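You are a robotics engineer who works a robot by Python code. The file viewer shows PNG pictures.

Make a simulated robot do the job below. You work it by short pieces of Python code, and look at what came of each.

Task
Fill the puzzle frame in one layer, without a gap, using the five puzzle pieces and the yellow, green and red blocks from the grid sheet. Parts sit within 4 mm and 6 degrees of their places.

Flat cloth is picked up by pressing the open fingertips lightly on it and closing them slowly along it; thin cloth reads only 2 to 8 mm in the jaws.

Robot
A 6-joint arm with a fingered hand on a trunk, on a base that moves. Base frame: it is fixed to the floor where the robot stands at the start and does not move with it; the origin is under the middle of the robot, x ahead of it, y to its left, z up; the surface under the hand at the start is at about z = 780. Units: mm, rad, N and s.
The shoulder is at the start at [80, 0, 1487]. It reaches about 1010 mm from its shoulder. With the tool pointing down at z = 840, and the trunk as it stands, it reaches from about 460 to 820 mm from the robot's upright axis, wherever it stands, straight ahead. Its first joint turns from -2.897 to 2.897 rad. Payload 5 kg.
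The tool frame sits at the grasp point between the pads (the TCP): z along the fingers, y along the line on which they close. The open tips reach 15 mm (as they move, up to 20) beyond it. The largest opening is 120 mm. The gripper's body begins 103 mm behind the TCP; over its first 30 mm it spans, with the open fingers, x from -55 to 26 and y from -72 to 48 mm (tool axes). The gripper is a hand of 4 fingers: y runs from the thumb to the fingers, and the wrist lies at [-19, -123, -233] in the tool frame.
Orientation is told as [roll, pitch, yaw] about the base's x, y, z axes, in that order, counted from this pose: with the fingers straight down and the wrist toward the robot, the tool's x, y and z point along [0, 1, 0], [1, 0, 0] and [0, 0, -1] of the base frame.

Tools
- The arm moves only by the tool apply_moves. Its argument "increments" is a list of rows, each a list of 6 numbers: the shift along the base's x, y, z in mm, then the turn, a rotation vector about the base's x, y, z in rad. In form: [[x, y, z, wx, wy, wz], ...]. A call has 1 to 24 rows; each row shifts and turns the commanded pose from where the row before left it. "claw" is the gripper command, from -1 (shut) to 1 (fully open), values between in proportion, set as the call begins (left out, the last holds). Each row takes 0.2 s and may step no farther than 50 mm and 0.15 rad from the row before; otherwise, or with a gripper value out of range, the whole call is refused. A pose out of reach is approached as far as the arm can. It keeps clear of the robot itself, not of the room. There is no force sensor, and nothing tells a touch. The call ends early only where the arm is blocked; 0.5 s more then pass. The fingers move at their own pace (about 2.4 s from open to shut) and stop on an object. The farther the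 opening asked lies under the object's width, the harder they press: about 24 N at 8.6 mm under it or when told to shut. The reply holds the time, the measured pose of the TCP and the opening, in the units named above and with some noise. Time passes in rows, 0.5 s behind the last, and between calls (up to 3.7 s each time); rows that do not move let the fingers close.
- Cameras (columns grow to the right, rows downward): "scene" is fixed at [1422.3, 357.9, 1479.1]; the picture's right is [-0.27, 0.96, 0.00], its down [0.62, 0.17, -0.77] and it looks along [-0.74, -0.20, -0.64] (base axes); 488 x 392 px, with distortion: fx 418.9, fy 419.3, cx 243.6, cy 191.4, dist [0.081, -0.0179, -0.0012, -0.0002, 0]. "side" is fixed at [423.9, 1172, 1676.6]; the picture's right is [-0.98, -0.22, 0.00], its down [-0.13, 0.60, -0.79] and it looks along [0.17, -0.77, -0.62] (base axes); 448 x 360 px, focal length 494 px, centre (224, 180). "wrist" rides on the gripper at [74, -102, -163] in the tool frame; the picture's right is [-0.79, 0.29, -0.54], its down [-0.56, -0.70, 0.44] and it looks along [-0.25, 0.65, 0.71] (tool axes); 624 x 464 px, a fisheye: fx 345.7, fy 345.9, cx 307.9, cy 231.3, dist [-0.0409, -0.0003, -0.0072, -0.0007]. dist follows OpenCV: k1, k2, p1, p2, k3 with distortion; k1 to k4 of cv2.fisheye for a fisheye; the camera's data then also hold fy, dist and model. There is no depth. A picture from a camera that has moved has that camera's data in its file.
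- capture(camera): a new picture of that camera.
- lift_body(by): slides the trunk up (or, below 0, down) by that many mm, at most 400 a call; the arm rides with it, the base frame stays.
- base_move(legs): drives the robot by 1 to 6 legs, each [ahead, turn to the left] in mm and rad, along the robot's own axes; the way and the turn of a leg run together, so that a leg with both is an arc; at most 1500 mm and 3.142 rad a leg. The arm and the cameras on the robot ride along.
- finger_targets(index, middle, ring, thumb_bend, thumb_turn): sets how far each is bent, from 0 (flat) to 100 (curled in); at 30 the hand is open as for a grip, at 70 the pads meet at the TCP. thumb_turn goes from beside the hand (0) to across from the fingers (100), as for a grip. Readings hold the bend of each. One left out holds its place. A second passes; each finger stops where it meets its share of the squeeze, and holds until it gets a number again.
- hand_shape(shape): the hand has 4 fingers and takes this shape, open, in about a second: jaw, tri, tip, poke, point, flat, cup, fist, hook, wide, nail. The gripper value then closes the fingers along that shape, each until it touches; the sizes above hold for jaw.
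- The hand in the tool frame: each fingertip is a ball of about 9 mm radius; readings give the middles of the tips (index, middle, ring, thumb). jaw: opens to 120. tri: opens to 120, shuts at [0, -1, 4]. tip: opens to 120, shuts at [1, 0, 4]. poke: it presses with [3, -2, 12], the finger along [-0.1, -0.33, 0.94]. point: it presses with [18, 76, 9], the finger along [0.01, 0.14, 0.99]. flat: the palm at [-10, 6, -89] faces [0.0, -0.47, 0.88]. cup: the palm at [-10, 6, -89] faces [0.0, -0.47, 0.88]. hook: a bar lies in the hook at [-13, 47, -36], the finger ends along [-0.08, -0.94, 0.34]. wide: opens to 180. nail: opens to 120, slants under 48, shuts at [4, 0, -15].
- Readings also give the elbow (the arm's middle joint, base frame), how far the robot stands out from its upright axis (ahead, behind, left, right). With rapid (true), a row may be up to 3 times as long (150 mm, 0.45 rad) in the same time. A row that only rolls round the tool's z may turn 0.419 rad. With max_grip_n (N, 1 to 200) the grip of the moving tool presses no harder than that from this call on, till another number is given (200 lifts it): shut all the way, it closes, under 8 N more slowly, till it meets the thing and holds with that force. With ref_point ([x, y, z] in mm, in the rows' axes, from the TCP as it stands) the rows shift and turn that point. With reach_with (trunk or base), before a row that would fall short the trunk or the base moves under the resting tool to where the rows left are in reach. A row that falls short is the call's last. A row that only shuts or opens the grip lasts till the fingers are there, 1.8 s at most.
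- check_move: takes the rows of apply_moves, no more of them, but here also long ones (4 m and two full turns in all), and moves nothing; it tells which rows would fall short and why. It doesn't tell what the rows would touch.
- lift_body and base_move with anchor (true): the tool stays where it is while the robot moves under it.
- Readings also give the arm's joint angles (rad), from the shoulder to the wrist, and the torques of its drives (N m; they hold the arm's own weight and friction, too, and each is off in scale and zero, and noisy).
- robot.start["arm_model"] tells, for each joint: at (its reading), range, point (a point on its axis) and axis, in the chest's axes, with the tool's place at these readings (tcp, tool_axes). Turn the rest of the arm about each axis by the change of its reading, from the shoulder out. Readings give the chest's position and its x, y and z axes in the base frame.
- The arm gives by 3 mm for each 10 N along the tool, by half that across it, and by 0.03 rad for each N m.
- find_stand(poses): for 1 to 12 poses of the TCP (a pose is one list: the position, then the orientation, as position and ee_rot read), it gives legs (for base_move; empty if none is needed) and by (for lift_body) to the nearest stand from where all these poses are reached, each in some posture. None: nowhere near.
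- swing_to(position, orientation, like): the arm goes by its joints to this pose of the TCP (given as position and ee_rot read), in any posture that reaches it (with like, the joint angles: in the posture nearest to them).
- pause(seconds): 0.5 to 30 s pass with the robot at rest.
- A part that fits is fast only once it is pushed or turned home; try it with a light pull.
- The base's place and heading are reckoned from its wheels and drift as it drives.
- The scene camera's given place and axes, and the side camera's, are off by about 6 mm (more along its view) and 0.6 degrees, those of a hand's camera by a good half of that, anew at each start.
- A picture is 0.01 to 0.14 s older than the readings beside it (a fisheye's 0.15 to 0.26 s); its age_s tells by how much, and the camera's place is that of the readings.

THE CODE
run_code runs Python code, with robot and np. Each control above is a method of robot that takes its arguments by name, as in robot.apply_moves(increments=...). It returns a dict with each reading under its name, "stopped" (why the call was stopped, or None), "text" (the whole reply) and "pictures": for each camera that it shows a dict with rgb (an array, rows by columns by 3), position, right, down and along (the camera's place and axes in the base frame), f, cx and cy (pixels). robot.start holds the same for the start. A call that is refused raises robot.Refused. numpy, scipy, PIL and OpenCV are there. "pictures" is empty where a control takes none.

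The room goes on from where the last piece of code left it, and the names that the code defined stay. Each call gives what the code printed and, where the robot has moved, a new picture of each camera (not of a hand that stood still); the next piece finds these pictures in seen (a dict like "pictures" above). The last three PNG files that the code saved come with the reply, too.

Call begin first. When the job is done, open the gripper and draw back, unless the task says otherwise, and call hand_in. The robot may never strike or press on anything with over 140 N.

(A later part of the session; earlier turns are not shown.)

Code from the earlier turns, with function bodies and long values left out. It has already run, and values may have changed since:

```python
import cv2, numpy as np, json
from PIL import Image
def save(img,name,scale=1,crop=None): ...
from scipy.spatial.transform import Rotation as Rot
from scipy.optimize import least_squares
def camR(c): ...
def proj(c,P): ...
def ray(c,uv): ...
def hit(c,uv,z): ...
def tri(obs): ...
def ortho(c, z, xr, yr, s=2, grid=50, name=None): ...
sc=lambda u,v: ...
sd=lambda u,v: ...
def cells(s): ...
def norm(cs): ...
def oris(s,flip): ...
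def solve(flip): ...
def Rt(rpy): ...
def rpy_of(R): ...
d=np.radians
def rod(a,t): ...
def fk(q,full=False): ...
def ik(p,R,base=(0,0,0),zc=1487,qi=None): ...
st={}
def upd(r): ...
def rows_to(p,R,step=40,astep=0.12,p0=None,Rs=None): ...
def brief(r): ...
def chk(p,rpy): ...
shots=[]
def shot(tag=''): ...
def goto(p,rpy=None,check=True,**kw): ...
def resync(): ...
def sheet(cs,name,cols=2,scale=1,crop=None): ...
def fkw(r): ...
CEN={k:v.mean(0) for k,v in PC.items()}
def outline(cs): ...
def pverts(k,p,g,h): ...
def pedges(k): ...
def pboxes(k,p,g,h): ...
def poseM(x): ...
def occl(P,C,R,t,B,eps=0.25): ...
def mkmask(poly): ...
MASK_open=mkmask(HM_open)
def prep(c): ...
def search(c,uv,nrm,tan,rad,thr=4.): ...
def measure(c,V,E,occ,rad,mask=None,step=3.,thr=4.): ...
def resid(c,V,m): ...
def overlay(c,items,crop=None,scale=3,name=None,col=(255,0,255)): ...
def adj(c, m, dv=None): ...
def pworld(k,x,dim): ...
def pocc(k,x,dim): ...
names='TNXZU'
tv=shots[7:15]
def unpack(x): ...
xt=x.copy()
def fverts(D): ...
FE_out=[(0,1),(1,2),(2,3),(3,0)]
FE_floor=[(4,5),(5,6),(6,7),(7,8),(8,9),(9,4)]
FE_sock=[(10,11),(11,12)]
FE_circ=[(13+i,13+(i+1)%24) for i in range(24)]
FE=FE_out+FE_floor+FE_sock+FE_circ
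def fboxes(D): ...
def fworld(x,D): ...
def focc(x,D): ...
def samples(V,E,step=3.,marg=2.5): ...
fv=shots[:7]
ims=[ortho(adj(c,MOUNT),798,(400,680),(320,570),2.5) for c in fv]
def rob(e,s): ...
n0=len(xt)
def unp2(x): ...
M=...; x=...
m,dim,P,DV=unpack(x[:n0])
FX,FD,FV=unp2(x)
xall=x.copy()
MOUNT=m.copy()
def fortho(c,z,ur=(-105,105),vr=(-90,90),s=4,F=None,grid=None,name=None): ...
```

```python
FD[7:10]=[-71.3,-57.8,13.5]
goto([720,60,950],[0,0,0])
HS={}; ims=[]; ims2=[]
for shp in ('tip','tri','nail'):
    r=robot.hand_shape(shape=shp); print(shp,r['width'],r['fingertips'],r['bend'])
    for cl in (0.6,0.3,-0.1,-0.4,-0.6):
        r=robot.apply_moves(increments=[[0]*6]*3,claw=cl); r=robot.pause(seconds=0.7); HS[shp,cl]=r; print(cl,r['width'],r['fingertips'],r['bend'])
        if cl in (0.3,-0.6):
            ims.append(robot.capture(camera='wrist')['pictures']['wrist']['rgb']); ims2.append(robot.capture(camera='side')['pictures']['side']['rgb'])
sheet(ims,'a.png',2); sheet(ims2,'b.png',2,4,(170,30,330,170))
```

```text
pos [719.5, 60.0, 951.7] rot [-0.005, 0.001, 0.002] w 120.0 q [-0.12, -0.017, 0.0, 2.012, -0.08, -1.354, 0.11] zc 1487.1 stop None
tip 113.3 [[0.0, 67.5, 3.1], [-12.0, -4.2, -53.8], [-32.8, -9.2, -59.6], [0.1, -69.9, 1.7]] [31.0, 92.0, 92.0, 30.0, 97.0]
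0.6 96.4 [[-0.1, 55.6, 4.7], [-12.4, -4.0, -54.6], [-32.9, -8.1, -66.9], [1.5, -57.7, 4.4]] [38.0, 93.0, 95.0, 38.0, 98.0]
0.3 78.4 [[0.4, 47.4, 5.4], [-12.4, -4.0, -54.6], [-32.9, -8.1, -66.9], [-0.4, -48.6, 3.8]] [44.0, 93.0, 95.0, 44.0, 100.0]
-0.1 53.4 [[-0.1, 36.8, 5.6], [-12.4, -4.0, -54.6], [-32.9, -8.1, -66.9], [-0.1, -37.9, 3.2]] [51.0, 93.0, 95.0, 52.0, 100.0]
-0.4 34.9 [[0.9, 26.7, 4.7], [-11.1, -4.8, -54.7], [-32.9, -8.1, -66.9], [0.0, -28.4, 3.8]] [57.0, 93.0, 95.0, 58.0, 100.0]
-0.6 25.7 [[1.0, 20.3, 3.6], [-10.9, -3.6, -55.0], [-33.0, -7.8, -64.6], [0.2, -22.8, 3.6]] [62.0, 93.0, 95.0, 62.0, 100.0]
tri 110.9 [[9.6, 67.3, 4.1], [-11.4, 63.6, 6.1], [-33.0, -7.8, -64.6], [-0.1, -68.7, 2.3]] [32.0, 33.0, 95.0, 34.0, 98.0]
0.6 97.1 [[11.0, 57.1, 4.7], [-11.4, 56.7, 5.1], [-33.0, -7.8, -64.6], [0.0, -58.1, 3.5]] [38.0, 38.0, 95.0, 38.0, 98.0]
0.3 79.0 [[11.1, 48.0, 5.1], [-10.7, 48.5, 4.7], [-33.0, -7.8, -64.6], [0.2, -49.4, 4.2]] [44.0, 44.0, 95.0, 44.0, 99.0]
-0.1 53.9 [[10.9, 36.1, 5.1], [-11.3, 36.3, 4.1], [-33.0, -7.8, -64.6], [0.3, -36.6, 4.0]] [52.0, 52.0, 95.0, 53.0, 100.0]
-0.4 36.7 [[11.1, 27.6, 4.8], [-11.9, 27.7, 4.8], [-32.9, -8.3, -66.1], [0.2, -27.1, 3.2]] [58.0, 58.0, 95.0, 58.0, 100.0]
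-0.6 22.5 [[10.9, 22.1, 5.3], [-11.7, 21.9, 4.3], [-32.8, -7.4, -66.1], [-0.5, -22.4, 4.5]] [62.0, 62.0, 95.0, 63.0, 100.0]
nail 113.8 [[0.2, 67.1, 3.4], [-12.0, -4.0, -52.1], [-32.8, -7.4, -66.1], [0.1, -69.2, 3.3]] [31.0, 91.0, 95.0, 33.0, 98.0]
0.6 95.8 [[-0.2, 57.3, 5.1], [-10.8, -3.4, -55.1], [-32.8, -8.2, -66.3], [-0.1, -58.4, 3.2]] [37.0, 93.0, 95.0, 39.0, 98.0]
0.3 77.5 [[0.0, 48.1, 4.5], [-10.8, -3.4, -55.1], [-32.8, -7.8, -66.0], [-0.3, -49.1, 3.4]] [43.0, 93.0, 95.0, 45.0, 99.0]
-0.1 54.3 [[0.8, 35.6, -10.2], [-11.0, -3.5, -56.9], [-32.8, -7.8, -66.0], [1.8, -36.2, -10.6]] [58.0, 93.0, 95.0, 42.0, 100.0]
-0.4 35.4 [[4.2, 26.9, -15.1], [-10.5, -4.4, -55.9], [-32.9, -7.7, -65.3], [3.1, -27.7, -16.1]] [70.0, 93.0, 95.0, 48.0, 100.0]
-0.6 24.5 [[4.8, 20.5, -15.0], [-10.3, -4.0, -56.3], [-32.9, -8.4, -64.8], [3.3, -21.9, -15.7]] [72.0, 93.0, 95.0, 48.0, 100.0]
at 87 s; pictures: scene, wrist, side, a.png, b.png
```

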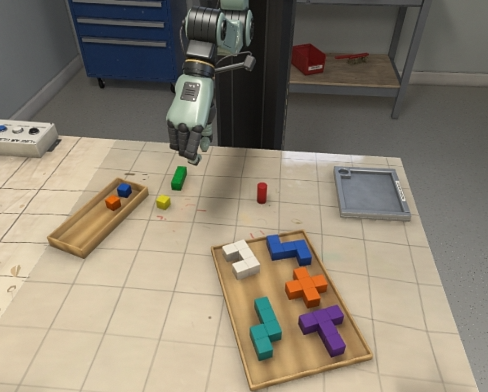

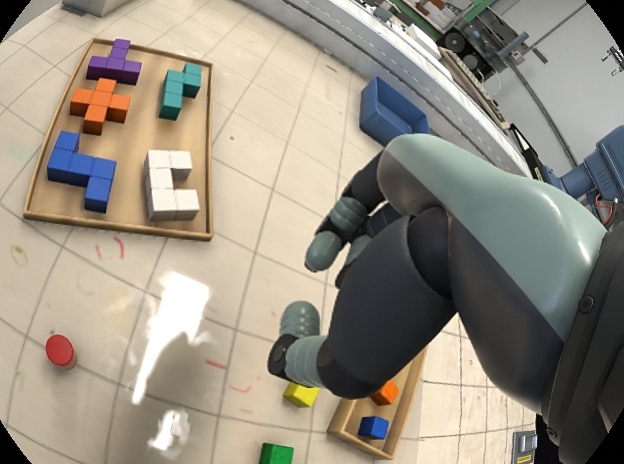

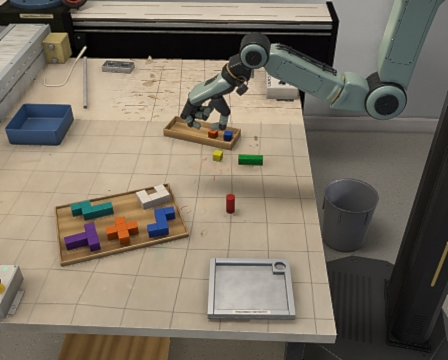

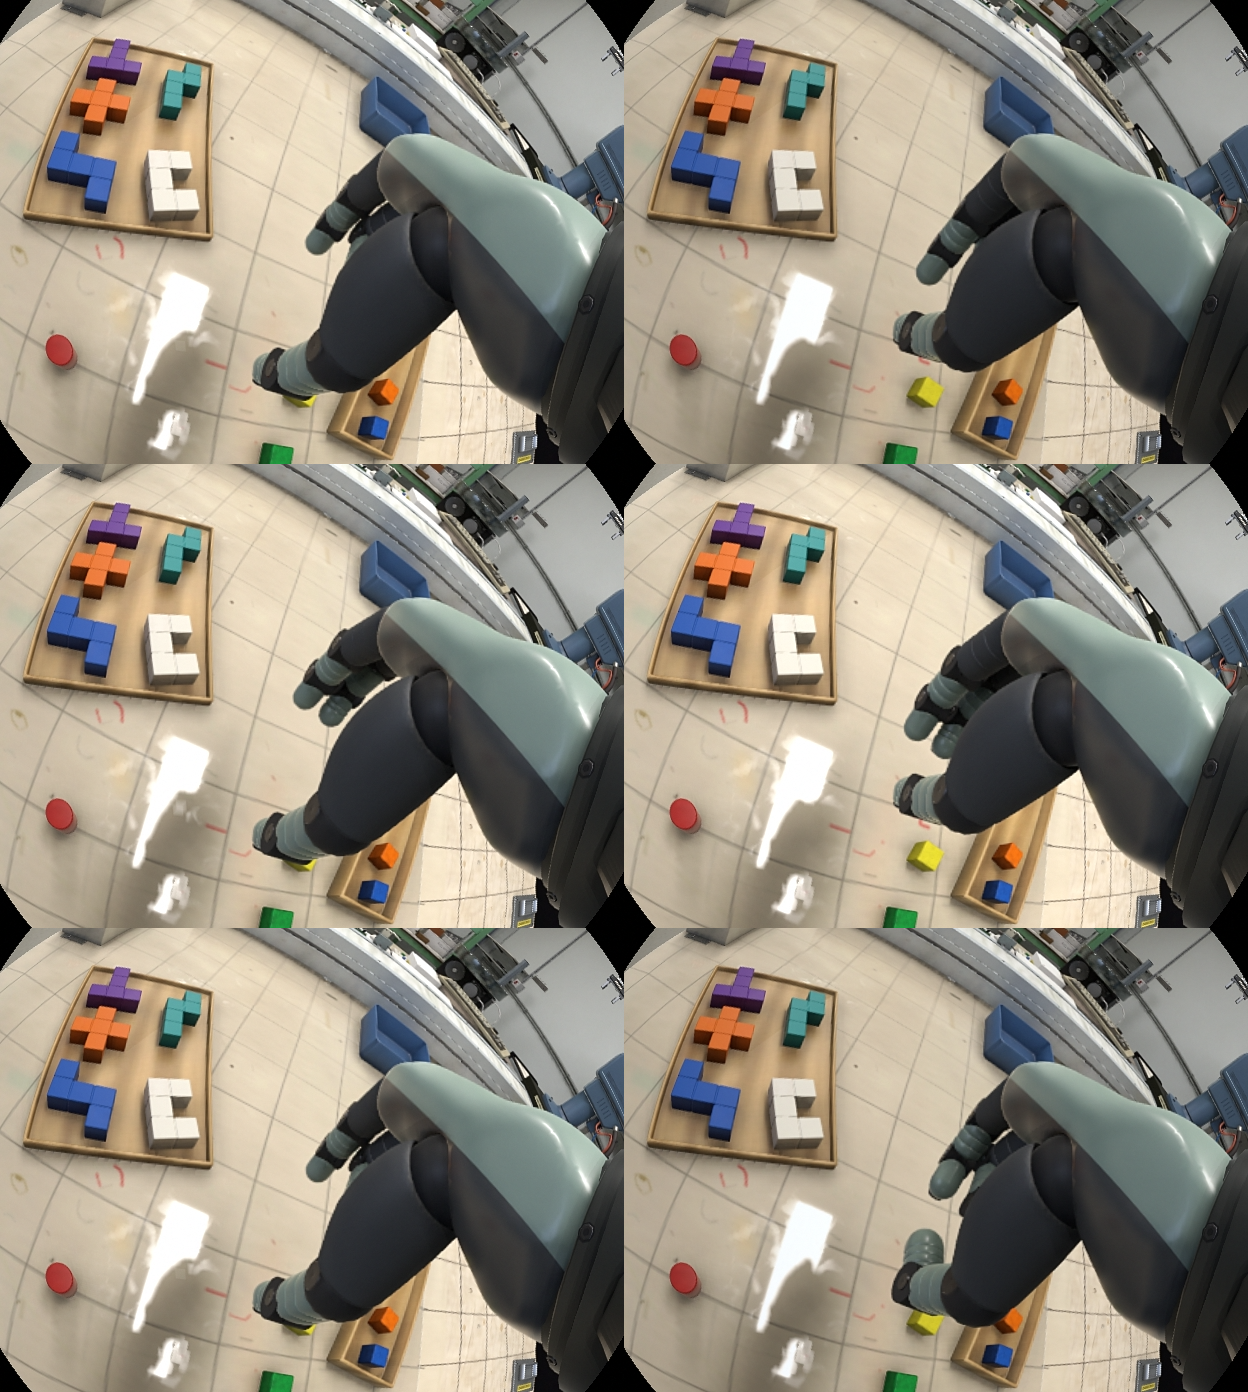

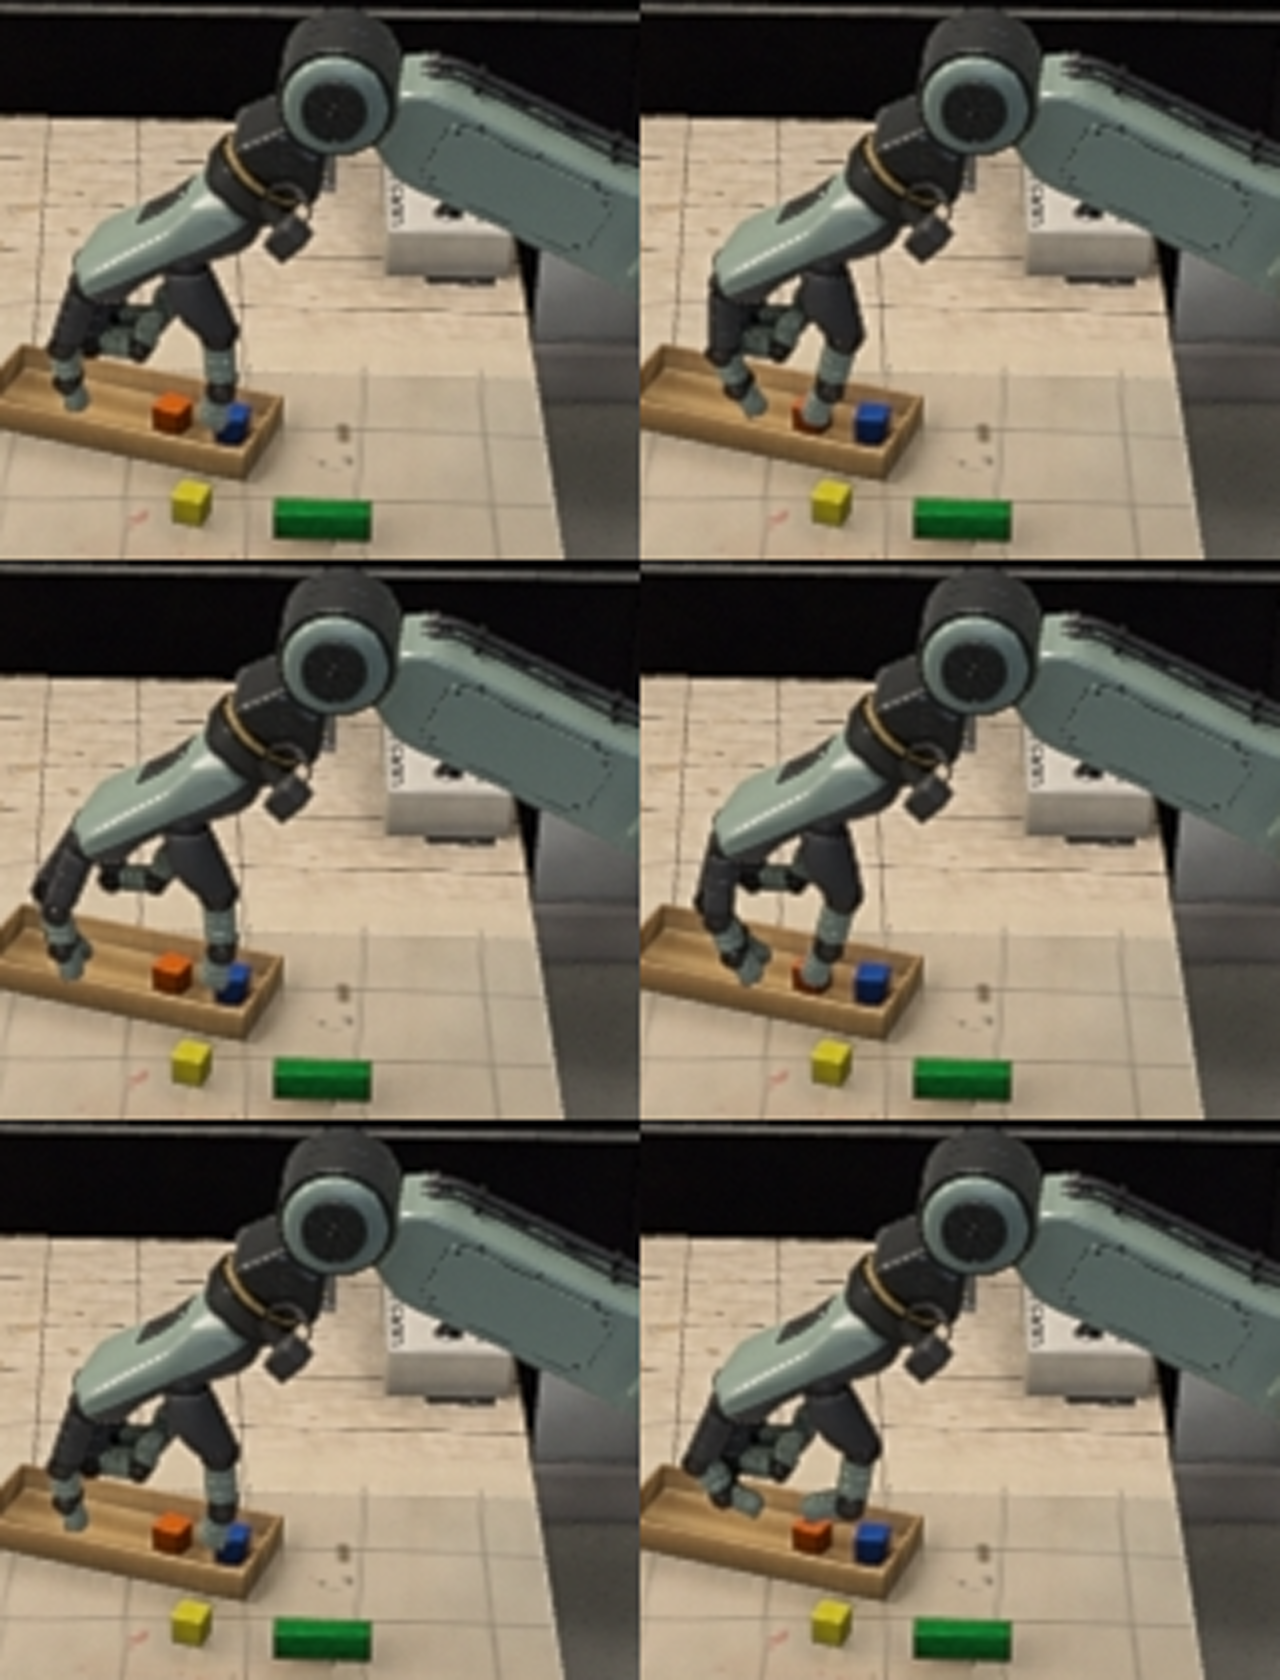

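```python
robot.hand_shape(shape='tip'); resync()
sheet([fortho(adj(fv[j],m,FV[j]),0,(-105,105),(-90,90),5,grid=10) for j in (1,3)],'a.png',2)
```

```text
at 88 s; pictures: scene, wrist, side, a.png
```

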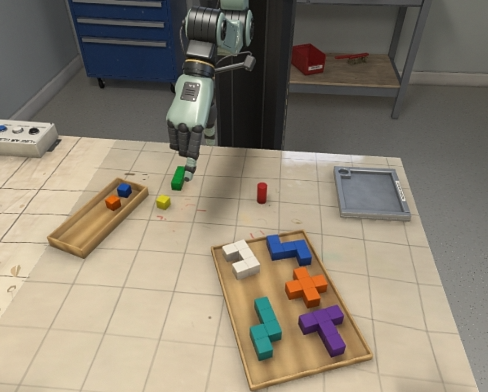

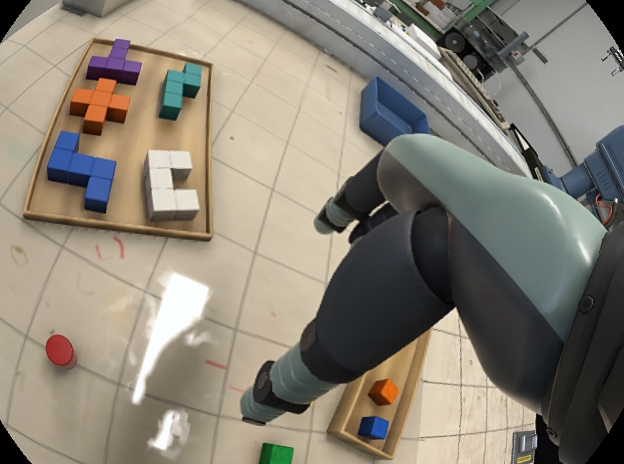

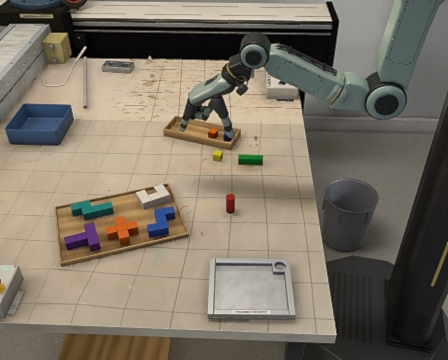

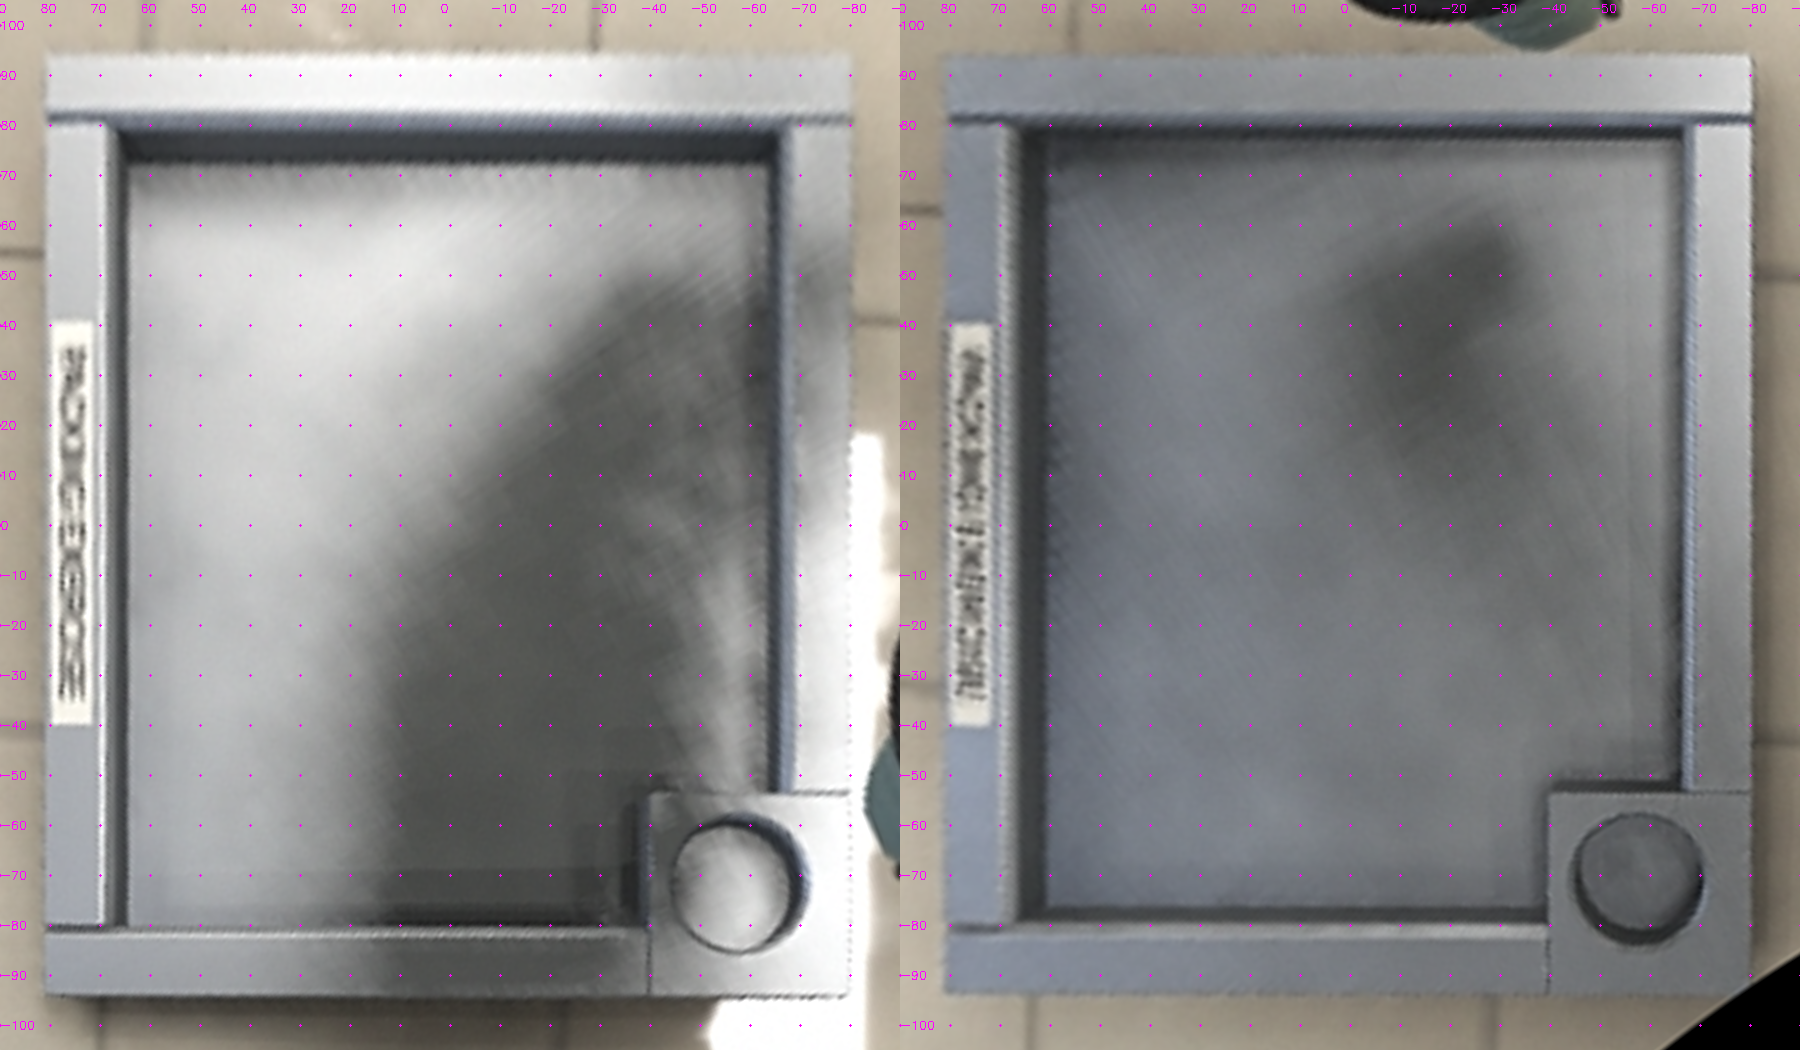

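```python
def fverts(D):
    Lo,Wo,Li,Wi,dep,su,sv,cu,cv,cr,l0,l1,m0,m1,ch=D
    V=[(Lo,Wo,0),(Lo,-Wo,0),(-Lo,-Wo,0),(-Lo,Wo,0),
       (Li,Wi,-dep),(Li,-Wi,-dep),(su,-Wi,-dep),(su,sv,-dep),(-Li,sv,-dep),(-Li,Wi,-dep),
       (su,-Wi,0),(su,sv,0),(-Li,sv,0)]
    V+=[(cu+cr*np.cos(a),cv+cr*np.sin(a),0) for a in np.arange(24)*np.pi/12]
    V+=[(l0,m0,0.1),(l1,m0,0.1),(l1,m1,0.1),(l0,m1,0.1),(l0-1,Wo,0),(l1+1,Wo,0)] #37..42
    V+=[(Li+ch,Wi,0),(Li+ch,-Wi,0),(Li,-Wi-ch,0),(su,-Wi-ch,0),(-Li-ch,sv,0),(-Li-ch,Wi,0),(-Li,Wi+ch,0),(Li,Wi+ch,0)] #43..50
    return np.array(V,float)
def fboxes(D):
    Lo,Wo,Li,Wi,dep,su,sv=D[:7]; z=-dep-6
    return np.array([([Li,-Wo,z],[Lo,Wo,-1.5]),([-Lo,-Wo,z],[-Li,Wo,-1.5]),([-Lo,Wi,z],[Lo,Wo,-1.5]),([-Lo,-Wo,z],[Lo,-Wi,-1.5]),([-Lo,-Wo,z],[su,sv,0])],float)
FE_out=[(0,1),(1,2),(2,3),(3,41),(42,0)]; FE_lab=[(37,38),(38,39),(40,37)]; FE_ch=[(43,44),(45,46)]
def fedges(c,F,D):
    R,t=poseM(F); C=(c['position']-t)@R; E=list(FE_lab)+FE_sock+FE_ch
    if C[0]<D[0]+3 : E+=[(0,1)]
    if C[1]>-D[1]-3: E+=[(1,2)]
    if C[0]>-D[0]-3: E+=[(2,3)]
    if C[1]<D[1]+3: E+=[(3,41),(42,0)]
    k=0.15*C[2]
    if C[0]<D[2]-k: E+=[(4,5)]
    if C[1]>-D[3]+k: E+=[(5,6)]
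    if C[0]>-D[2]+k: E+=[(8,9)]
    if C[1]<D[3]-k: E+=[(9,4)]
    return E
x=np.r_[xall[:n0],xall[n0:n0+4],[94,80.6,80.4,67.1,12,-53.5,-40,-71.3,-57.8,13.5,-40,40.5,71.5,79.5,2],xall[n0+14:]]
def unp2(x):
    y=x[n0:]; return [y[0],y[1],y[2],d(y[3])],y[4:19],y[19:].reshape(-1,6)
for it,rad in enumerate((2.5,2,1.5,1.5)):
    FX,FD,FV=unp2(x); m=x[:6]
    MF=[measure(adj(c,m,FV[j]),fworld(FX,FD),fedges(c,FX,FD),[focc(FX,FD)],rad,step=2,thr=7) for j,c in enumerate(fv)]
    FD0=FD.copy()
    def f(x):
        m,dim,P,DV=unpack(x[:n0]); cs=[adj(c,m,DV[j]) for j,c in enumerate(tv)]; V={k:pworld(k,P[k],dim) for k in names}
        e=np.concatenate([resid(cs[j],V[k],me) for j,k,me in M])
        FX,FD,FV=unp2(x); VF=fworld(FX,FD); e2=np.concatenate([resid(adj(c,m,FV[j]),VF,MF[j]) for j,c in enumerate(fv)])
        return np.r_[rob(e,.3)*1.2,rob(e2,rad/5)*1.2,m[:3]/4,m[3:]/8,(np.r_[DV,FV]/[.5,.5,.5,.8,.8,.8]).ravel(),(FD-FD0)*.1]
    s=least_squares(f,x,max_nfev=6); x=s.x; print(rad,x[:10],x[n0:n0+19],np.sqrt(np.mean(s.fun**2)))
m,dim,P,DV=unpack(x[:n0]); FX,FD,FV=unp2(x); print(DV,FV,sep='\n'); xall2=x.copy(); MOUNT=m.copy()
for j,c in enumerate(fv): print(j,np.std(resid(adj(c,m,FV[j]),fworld(FX,FD),MF[j])))
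```

```text
2.5 [  2.393   2.233  -0.482  -7.412   2.773   0.768  26.755   0.812  24.784 783.306] [525.053 437.709 799.468  11.577  93.49   80.046  80.258  67.237  12.319 -53.609 -39.784 -71.3   -57.8    13.5   -39.878  40.065  71.361  79.523
   1.496] 0.4029100055361822
2 [  2.432   2.274  -0.484  -7.312   2.666   0.882  26.756   0.812  24.784 783.314] [525.057 437.736 799.442  11.581  93.499  80.06   80.215  67.174  12.197 -53.625 -39.809 -71.3   -57.8    13.5   -39.877  40.077  71.494  79.542
   1.598] 0.38042740533406866
1.5 [  2.46    2.315  -0.49   -7.211   2.64    0.963  26.757   0.812  24.783 783.329] [525.123 437.775 799.289  11.564  93.558  80.109  80.058  67.051  11.843 -53.68  -39.874 -71.3   -57.8    13.5   -39.939  40.058  71.33   79.55
   1.847] 0.3409359644469296
1.5 [  2.487   2.328  -0.5    -7.167   2.56    0.972  26.756   0.812  24.783 783.345] [525.131 437.791 799.253  11.56   93.575  80.139  80.013  67.014  11.753 -53.692 -39.906 -71.3   -57.8    13.5   -39.967  40.05   71.17   79.556
   1.911] 0.33194521608970234
[[-0.256 -0.06   0.638 -0.028 -0.62  -0.632]
 [ 0.668 -0.315 -0.155 -0.504  0.083  0.436]
 [-0.393 -0.01   0.268  0.073  0.088  0.324]
 [ 0.52   0.146 -0.152  0.179 -0.363 -0.074]
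 [ 0.501 -0.092 -0.758 -0.357 -0.15   0.736]
 [ 0.031  0.39  -0.015  0.264  0.109  0.202]
 [-0.808 -0.486  0.337 -0.114  0.385 -0.83 ]
 [-0.262  0.427 -0.164  0.196  0.088 -0.051]]
[[-0.196  1.501 -1.395  1.132  0.539 -0.129]
 [-0.069 -1.046  0.004 -0.988  0.058 -0.315]
 [ 1.071  0.306  0.309  0.165 -0.73  -0.362]
 [ 0.72  -1.054  0.508 -0.589 -0.829  0.2  ]
 [-0.632 -0.022  0.66   0.563  0.731  0.366]
 [-1.098  0.863  0.101  0.493  0.765  0.073]
 [ 0.206 -0.549 -0.187 -0.366  0.076  0.002]]
0 0.5528106918111616
1 0.29865917021300503
2 0.3149085786137418
3 0.27657385197207796
4 0.4820961241713388
5 0.18326183681379055
6 0.3500739843246438
at 88 s; pictures: none, as the robot has not moved
```

```python
PITCH=26.75; DIM=np.array([PITCH,0.82,24.85]); FD[2]=80.2; FD[3]=66.95; FD[4]=12; ZF=FX[2]-12
DIMS={k:DIM.copy() for k in 'UZNTXGY'}
OBJ={k:np.r_[P[k],0,0] for k in names}
ZT=780.5
OBJ['Y']=np.array([715,-48,ZT,d(-9),0,0]); OBJ['G']=np.array([612,-48,ZT,d(9),0,0])
def target(k,du=0,dv=0,dz=0,dyaw=0):
    R,t=poseM(FX); p=R@np.r_[CEN[k]*PITCH+[du,dv],-12+dz]+t; return np.r_[p,FX[3]+d(dyaw),0,0]
def relf(k,x):
    R,t=poseM(FX); q=(np.array(x[:3])-t)@R; w=R.T@np.r_[x[4:6],0]
    sym={'X':90,'Y':90,'Z':180,'G':180}.get(k,360)
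    return np.r_[q[:2]-CEN[k]*PITCH,q[2]+12,(np.degrees(x[3]-FX[3])+sym/2)%sym-sym/2,np.degrees(w[:2])]
SIG_TABLE=np.array([20,20,.3,d(20),d(.1),d(.1)]); SIG_HAND=np.array([10,10,5,d(10),d(5),d(5)])
def fit(cs,free,fixed=(),frame=False,rads=(6,4,3,2,1.5,1.5),sv=(.7,.8),verbose=True,obj=None,dimfree=None,thr=4.):
    obj={k:np.array(v,float) for k,v in (OBJ if obj is None else obj).items()}; fk_=list(free); nf=len(fk_)
    x0=np.r_[np.ravel([obj[k] for k in fk_]),np.zeros(6*len(cs)),[0,0]]; sg=np.r_[np.ravel([free[k] for k in fk_]),np.tile([sv[0]]*3+[sv[1]]*3,len(cs)),[2,2] if dimfree else [1e-3,1e-3]]
    z=np.zeros(len(x0)); VF=fworld(FX,FD)
    def un(z):
        x=x0+z*sg; o=dict(obj); D=dict(DIMS)
        for i,k in enumerate(fk_): o[k]=x[6*i:6*i+6]
        if dimfree: D[dimfree]=DIMS[dimfree]+[0,x[-2],x[-1]]
        return o,[adj(c,MOUNT,x[6*nf+6*j:6*nf+6*j+6]) for j,c in enumerate(cs)],D,x[6*nf:-2].reshape(-1,6)
    for rad in rads:
        o,cc,D,_=un(z); occ=[pocc(k,o[k],D[k]) for k in o]+[focc(FX,FD)]; M=[]
        for j,c in enumerate(cc):
            for k in fk_+list(fixed):
                me=measure(c,pworld(k,o[k],D[k]),pedges(k),occ,rad if k in fk_ else min(rad,3),step=2,thr=thr)
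                if me: M.append((j,k,me))
            if frame:
                me=measure(c,VF,fedges(c,FX,FD),occ,min(rad,3),step=2,thr=7)
                if me: M.append((j,'F',me))
        def parts(z):
            o,cc,D,_=un(z); V={k:pworld(k,o[k],D[k]) for k in fk_+list(fixed)}; V['F']=VF
            return [resid(cc[j],V[k],me) for j,k,me in M]
        s=least_squares(lambda z:np.r_[rob(np.concatenate(parts(z)),rad/5)*1.5,z],z,max_nfev=8); z=s.x
    o,cc,D,dv=un(z)
    cov=np.linalg.inv(s.jac.T@s.jac); sd_=np.sqrt(np.diag(cov))*sg
    if verbose:
        print(' '.join('%d%s:n%d/%.2f'%(j,k,len(e),np.sqrt(np.mean(e**2))) for (j,k,_),e in zip(M,parts(z))),'dv',np.round(dv,1).tolist())
    return dict(o=o,cc=cc,D=D,dv=dv,sd={k:sd_[6*i:6*i+6] for i,k in enumerate(fk_)},keys=fk_+list(fixed),frame=frame)
def show(res,j=0,crop=(100,130,440,464),scale=4,name='a.png'):
    o,D,c=res['o'],res['D'],res['cc'][j]; occ=[pocc(k,o[k],D[k]) for k in o]+[focc(FX,FD)]
    it=[(pworld(k,o[k],D[k]),pedges(k),occ) for k in res['keys']]
    if res['frame']: it.append((fworld(FX,FD),fedges(c,FX,FD)+FE_circ,occ))
    return overlay(c,it,crop,scale,name)
def pp(x): return np.r_[x[:3],np.degrees(x[3:])].round(2)
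def trunk(zc):
    by=zc-st['r']['chest position'][2]; cp,cR=st['cp'],st['cR']
    r=robot.lift_body(by=float(by),anchor=True); resync(); print('trunk',r['chest position'],r['stopped'],st['p']-cp)
def grip(w,n=None):
    kw={} if n is None else dict(max_grip_n=n)
    r=upd(robot.apply_moves(increments=[[0.]*6]*3,claw=float(np.clip(w/60-1,-1,1)),**kw)); r=upd(robot.pause(seconds=0.6)); print('w',r['width'],r['fingertips'][0],r['fingertips'][3],r['stopped']); return r
for k in 'YG':
    res=fit([shots[15],shots[16]]+([shots[13]] if k=='Y' else []),{k:SIG_TABLE*[1,1,8,1,1,1]},dimfree=k,rads=(8,6,4,3,2,1.5)); print(k,pp(res['o'][k]),res['D'][k]); OBJ[k]=res['o'][k]
goto([800,200,930],[0,0,d(-5)]); trunk(1370); grip(58)
goto([OBJ['X'][0],OBJ['X'][1],860],[0,0,OBJ['X'][3]-d(45)]); c=shot('hoverX')
```

```text
0Y:n84/0.36 1Y:n85/0.29 2Y:n87/0.36 dv [[0.4, -0.5, 0.4, -0.1, -0.2, 0.0], [0.1, 0.2, 0.3, 0.1, -0.1, 0.0], [-0.5, 0.3, -0.6, 0.3, 0.1, -0.2]]
Y [713.71 -47.03 779.42 -10.61  -0.02   0.01] [26.75   0.86  23.742]
0G:n106/0.22 1G:n87/0.48 dv [[-0.3, 0.2, 0.1, 0.1, 0.1, -0.1], [0.3, -0.2, -0.4, 0.0, -0.2, 0.1]]
G [607.7  -49.73 784.31   9.18  -0.01   0.01] [26.75  -1.759  1.556]
pos [800.3, 198.9, 929.0] rot [0.006, 0.001, -0.079] w 117.2 q [-0.412, 0.246, 0.0, 1.613, -0.297, -1.283, 0.496] zc 1487.1 stop None
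trunk [162.2, -0.9, 1371.1] None [ 0.   0.5 -2. ]
w 57.9 [-0.3, 37.9, 4.5] [0.5, -38.8, 2.2] None
pos [875.3, 333.6, 859.0] rot [0.0, -0.001, -0.251] w 58.0 q [-0.597, 0.642, 0.0, 1.114, -0.483, -1.323, 0.86] zc 1371.1 stop None
at 98 s; pictures: scene, wrist, side
```

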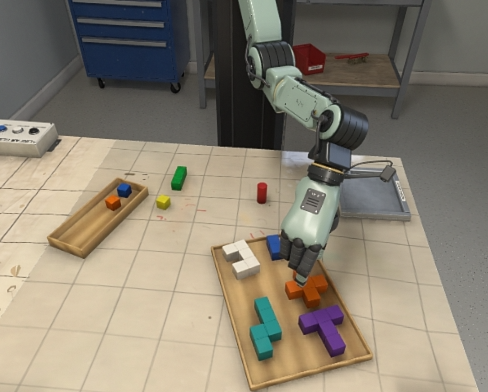

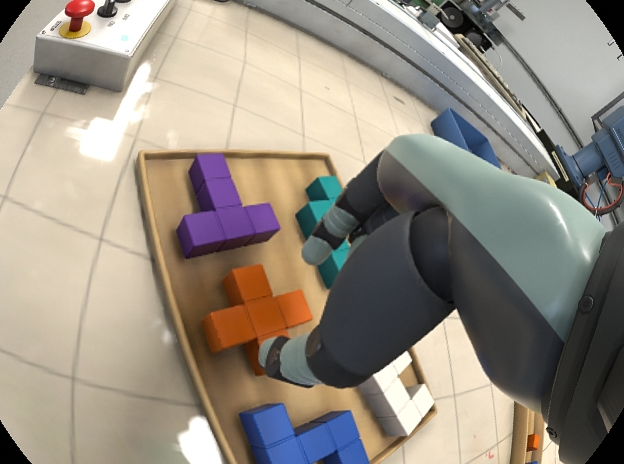

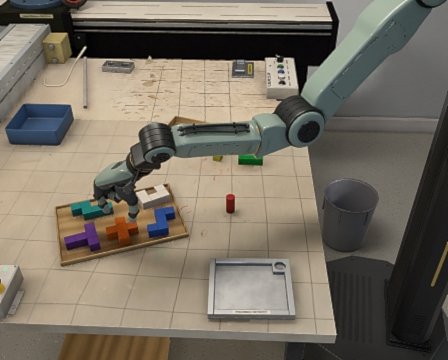

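```python
OBJ['G']=np.array([612,-48,ZT,d(9.2),0,0]); OBJ['Y'][2]=ZT
PW={25:[(269,325),(280,309),(303,313),(320,318),(330,280),(347,252),(325,266),(305,285),(292,270),(305,248),(335,205),(380,150),(410,132),(624,225),(624,464),(550,464),(540,415),(480,375),(450,312),(400,347),(365,370),(340,373),(310,355),(275,346)],
    58:[(258,355),(265,338),(288,337),(316,328),(329,283),(349,248),(338,246),(315,265),(301,253),(313,234),(342,194),(382,148),(410,132),(624,225),(624,464),(550,464),(540,415),(480,375),(450,312),(400,350),(368,378),(345,388),(305,386),(265,375)],
    78:[(250,372),(256,353),(280,348),(312,333),(329,283),(350,248),(345,233),(319,256),(305,244),(317,226),(345,190),(383,148),(410,132),(624,225),(624,464),(550,464),(540,415),(480,375),(450,312),(400,350),(372,378),(347,392),(300,401),(260,392)],
    118:[(240,402),(258,363),(280,356),(304,332),(327,285),(350,248),(350,222),(324,236),(312,222),(322,203),(348,180),(384,146),(410,132),(624,225),(624,464),(550,464),(540,415),(480,375),(450,312),(400,350),(360,378),(330,388),(300,414),(246,424)]}
def handmask(w,dil=4):
    ws=sorted(PW); A=np.array([PW[k] for k in ws],float); poly=np.array([[np.interp(w,ws,A[:,i,j]) for j in (0,1)] for i in range(A.shape[1])])
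    return cv2.dilate(mkmask(poly).astype(np.uint8),cv2.getStructuringElement(cv2.MORPH_ELLIPSE,(2*dil+1,2*dil+1)))>0
_shot=shot
def shot(tag=''):
    c=_shot(tag); c['mask']=handmask(c['rd']['width']) if c['rd']['shape']=='tip' else MASK_open; return c
c['mask']=handmask(58)
def intool(c,p): return c['tR'].T@(np.array(p)-c['tp'])
res=fit([c],{'X':SIG_TABLE},sv=(.01,.01)); print(pp(res['o']['X']),pp(OBJ['X']))
xx_=res['o']['X']
goto([xx_[0],xx_[1],825],step=15); goto([xx_[0],xx_[1],806.8],step=6); c=shot('atX')
res=fit([c],{'X':SIG_TABLE},sv=(.01,.01)); print(pp(res['o']['X']),intool(c,res['o']['X'][:3]+[0,0,24.85])); show(res);
```

```text
0X:n183/0.46 dv [[0.0, 0.0, -0.0, 0.0, 0.0, -0.0]]
[875.11 332.82 783.42  30.67  -0.03  -0.02] [876.59 333.19 783.34  30.96   0.     0.  ]
pos [875.0, 332.7, 824.0] rot [-0.002, -0.001, -0.251] w 58.0 q [-0.597, 0.639, 0.0, 1.016, -0.499, -1.236, 0.909] zc 1371.1 stop None
pos [876.3, 331.4, 806.3] rot [0.0, -0.001, -0.251] w 58.0 q [-0.595, 0.641, 0.0, 0.962, -0.506, -1.189, 0.935] zc 1371.1 stop None
0X:n126/0.47 dv [[0.0, 0.0, -0.0, 0.0, -0.0, 0.0]]
[876.08 332.59 783.43  31.05  -0.06   0.04] [ 1.22  -0.435 -1.979]
at 100 s; pictures: scene, wrist, side, a.png
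```

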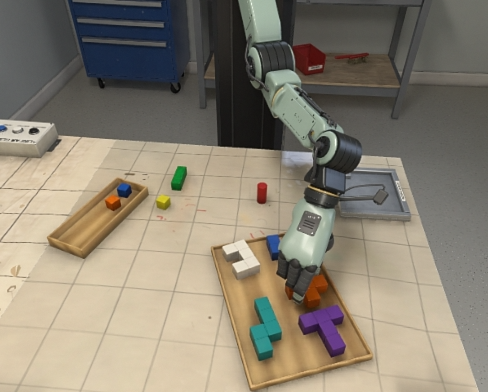

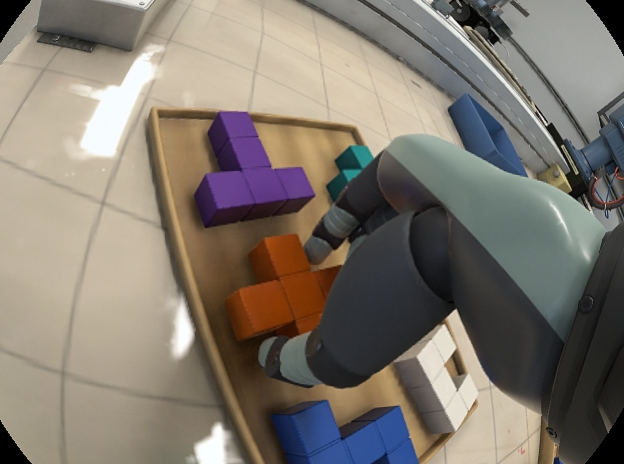

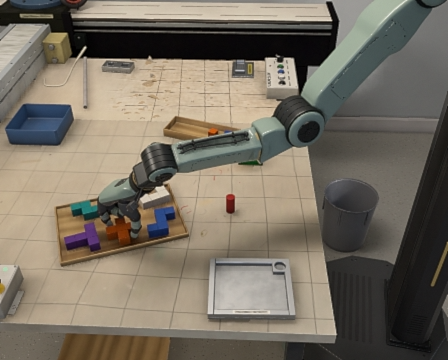

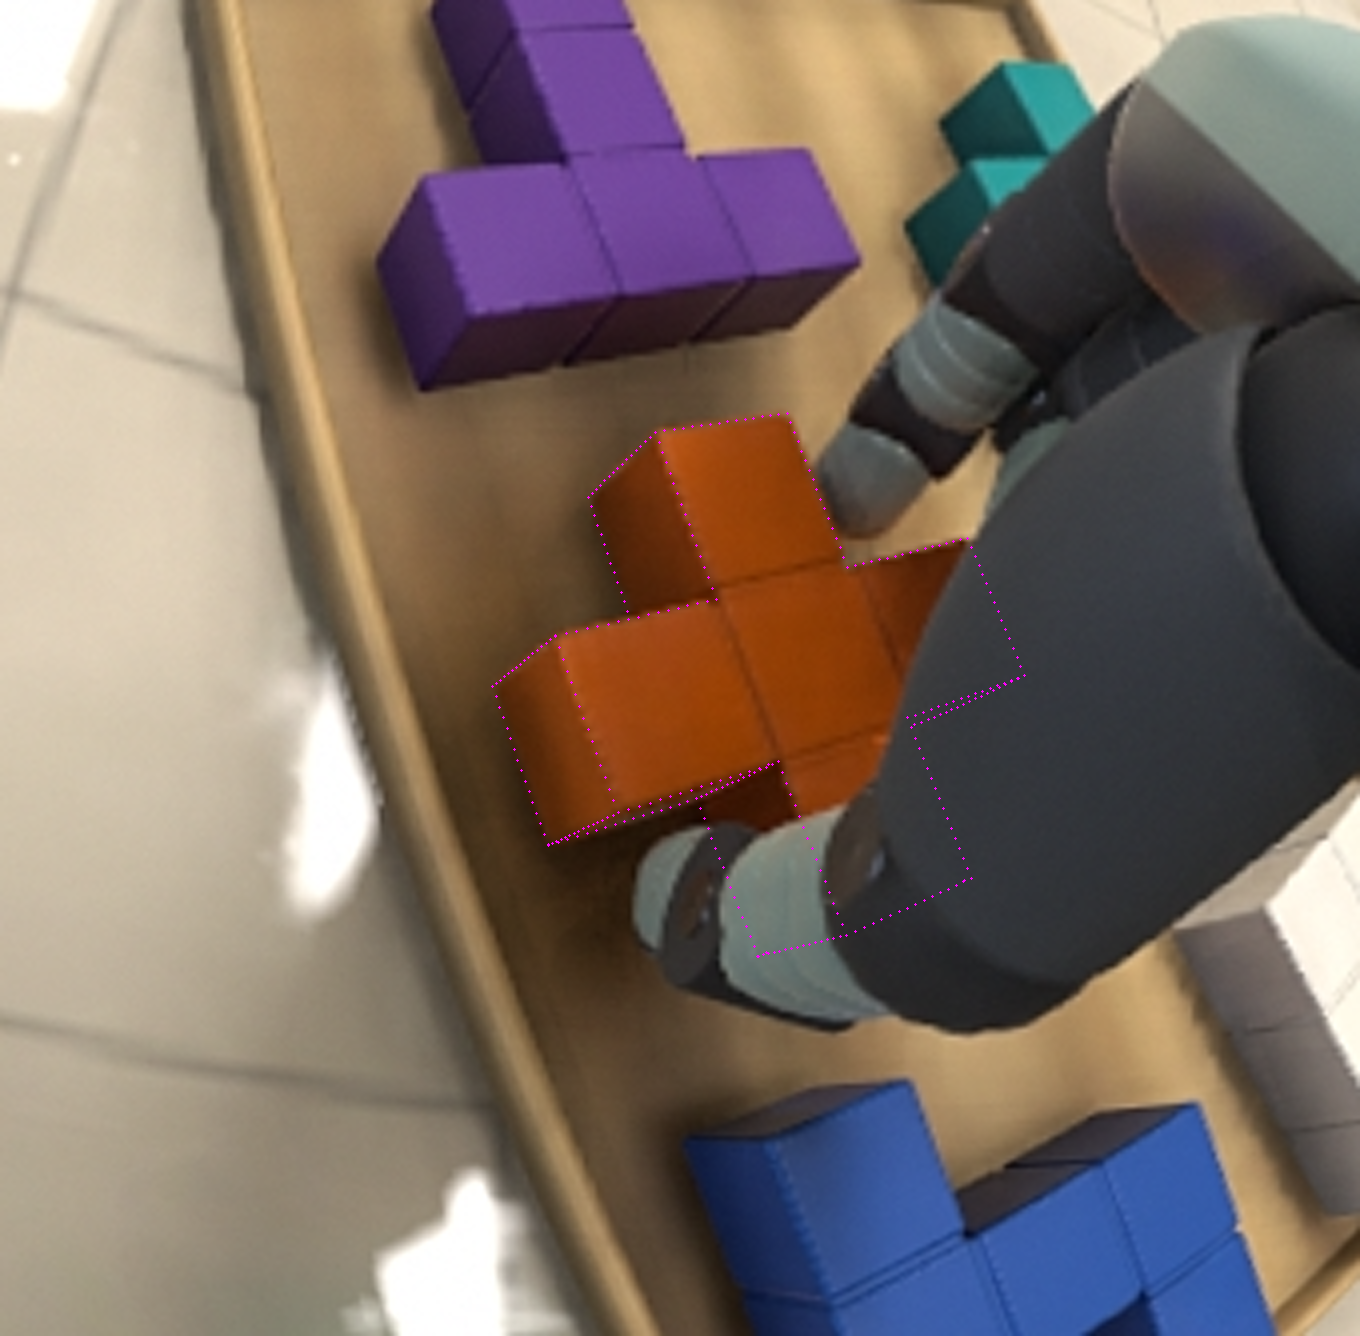

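```python
def close(n=10):
    r=upd(robot.apply_moves(increments=[[0.]*6]*4,claw=-1,max_grip_n=n)); r=upd(robot.pause(seconds=1.0)); print('w',r['width'],r['fingertips'][0],r['fingertips'][3],r['stopped']); return r
def M4(x):
    R,t=poseM(x); T=np.eye(4); T[:3,:3]=R; T[:3,3]=t; return T
def X6(T):
    zax=T[:3,2]; w=np.cross([0,0,1],zax); n=np.linalg.norm(w); w=w/max(n,1e-12)*np.arcsin(min(n,1)); Rz=Rot.from_rotvec(-w).as_matrix()@T[:3,:3]
    return np.r_[T[:3,3],np.arctan2(Rz[1,0],Rz[0,0]),w[:2]]
def camT(c):
    T=np.eye(4); T[:3,:3]=camR(c).T; T[:3,3]=c['position']; return T
def toolT(p,R):
    T=np.eye(4); T[:3,:3]=R; T[:3,3]=p; return T
HELD={}
def note_held(k,res):
    HELD[k]=np.linalg.inv(camT(res['cc'][0]))@M4(res['o'][k])
def see_held(k,frame=False,fixed=(),rads=(5,3,2,1.5,1.5),sig=None,**kw):
    c=shot('held'+k); OBJ[k]=X6(camT(adj(c,MOUNT))@HELD[k])
    res=fit([c],{k:SIG_HAND if sig is None else sig},fixed=fixed,frame=frame,rads=rads,sv=(1.,1.) if (frame or fixed) else (.01,.01),**kw)
    old=HELD[k].copy(); note_held(k,res); OBJ[k]=res['o'][k]; dT=np.linalg.inv(old)@HELD[k]
    print(k,pp(OBJ[k]),'sd',pp(res['sd'][k]),'slip',pp(X6(dT)),'w',c['rd']['width']); return res
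note_held('X',res); close(10); res=see_held('X')
goto(st['cp']+[0,0,12],step=5); res=see_held('X')
goto(st['cp']+[0,0,60],step=15); res=see_held('X'); show(res);
```

```text
w 40.3 [1.1, 27.9, 5.2] [0.8, -28.6, 2.4] None
0X:n98/0.22 dv [[0.0, 0.0, -0.0, 0.0, 0.0, 0.0]]
X [875.87 332.34 784.71  30.57  -1.7    0.84] sd [0.47 0.38 0.69 0.22 0.54 0.45] slip [-0.35 -0.06  1.47 -0.48 -1.    1.52] w 40.3
pos [875.9, 332.6, 818.5] rot [0.0, -0.001, -0.251] w 40.3 q [-0.595, 0.639, 0.0, 1.002, -0.501, -1.22, 0.916] zc 1371.1 stop None
0X:n98/0.28 dv [[0.0, -0.0, -0.0, 0.0, 0.0, -0.0]]
X [875.93 333.44 796.74  30.49  -1.65   1.04] sd [0.4  0.29 0.64 0.22 0.52 0.45] slip [-0.09  0.32  0.31 -0.06  0.23  0.04] w 40.3
pos [876.2, 333.1, 879.4] rot [0.0, -0.002, -0.251] w 40.3 q [-0.595, 0.649, 0.0, 1.159, -0.478, -1.367, 0.836] zc 1371.1 stop None
0X:n96/0.48 dv [[-0.0, 0.0, 0.0, -0.0, 0.0, 0.0]]
X [876.26 333.97 855.52  31.15  -1.02  -0.32] sd [0.41 0.29 0.63 0.26 0.52 0.48] slip [ 0.56 -0.42 -0.51  0.69 -0.22 -1.34] w 40.3
at 107 s; pictures: scene, wrist, side, a.png
```

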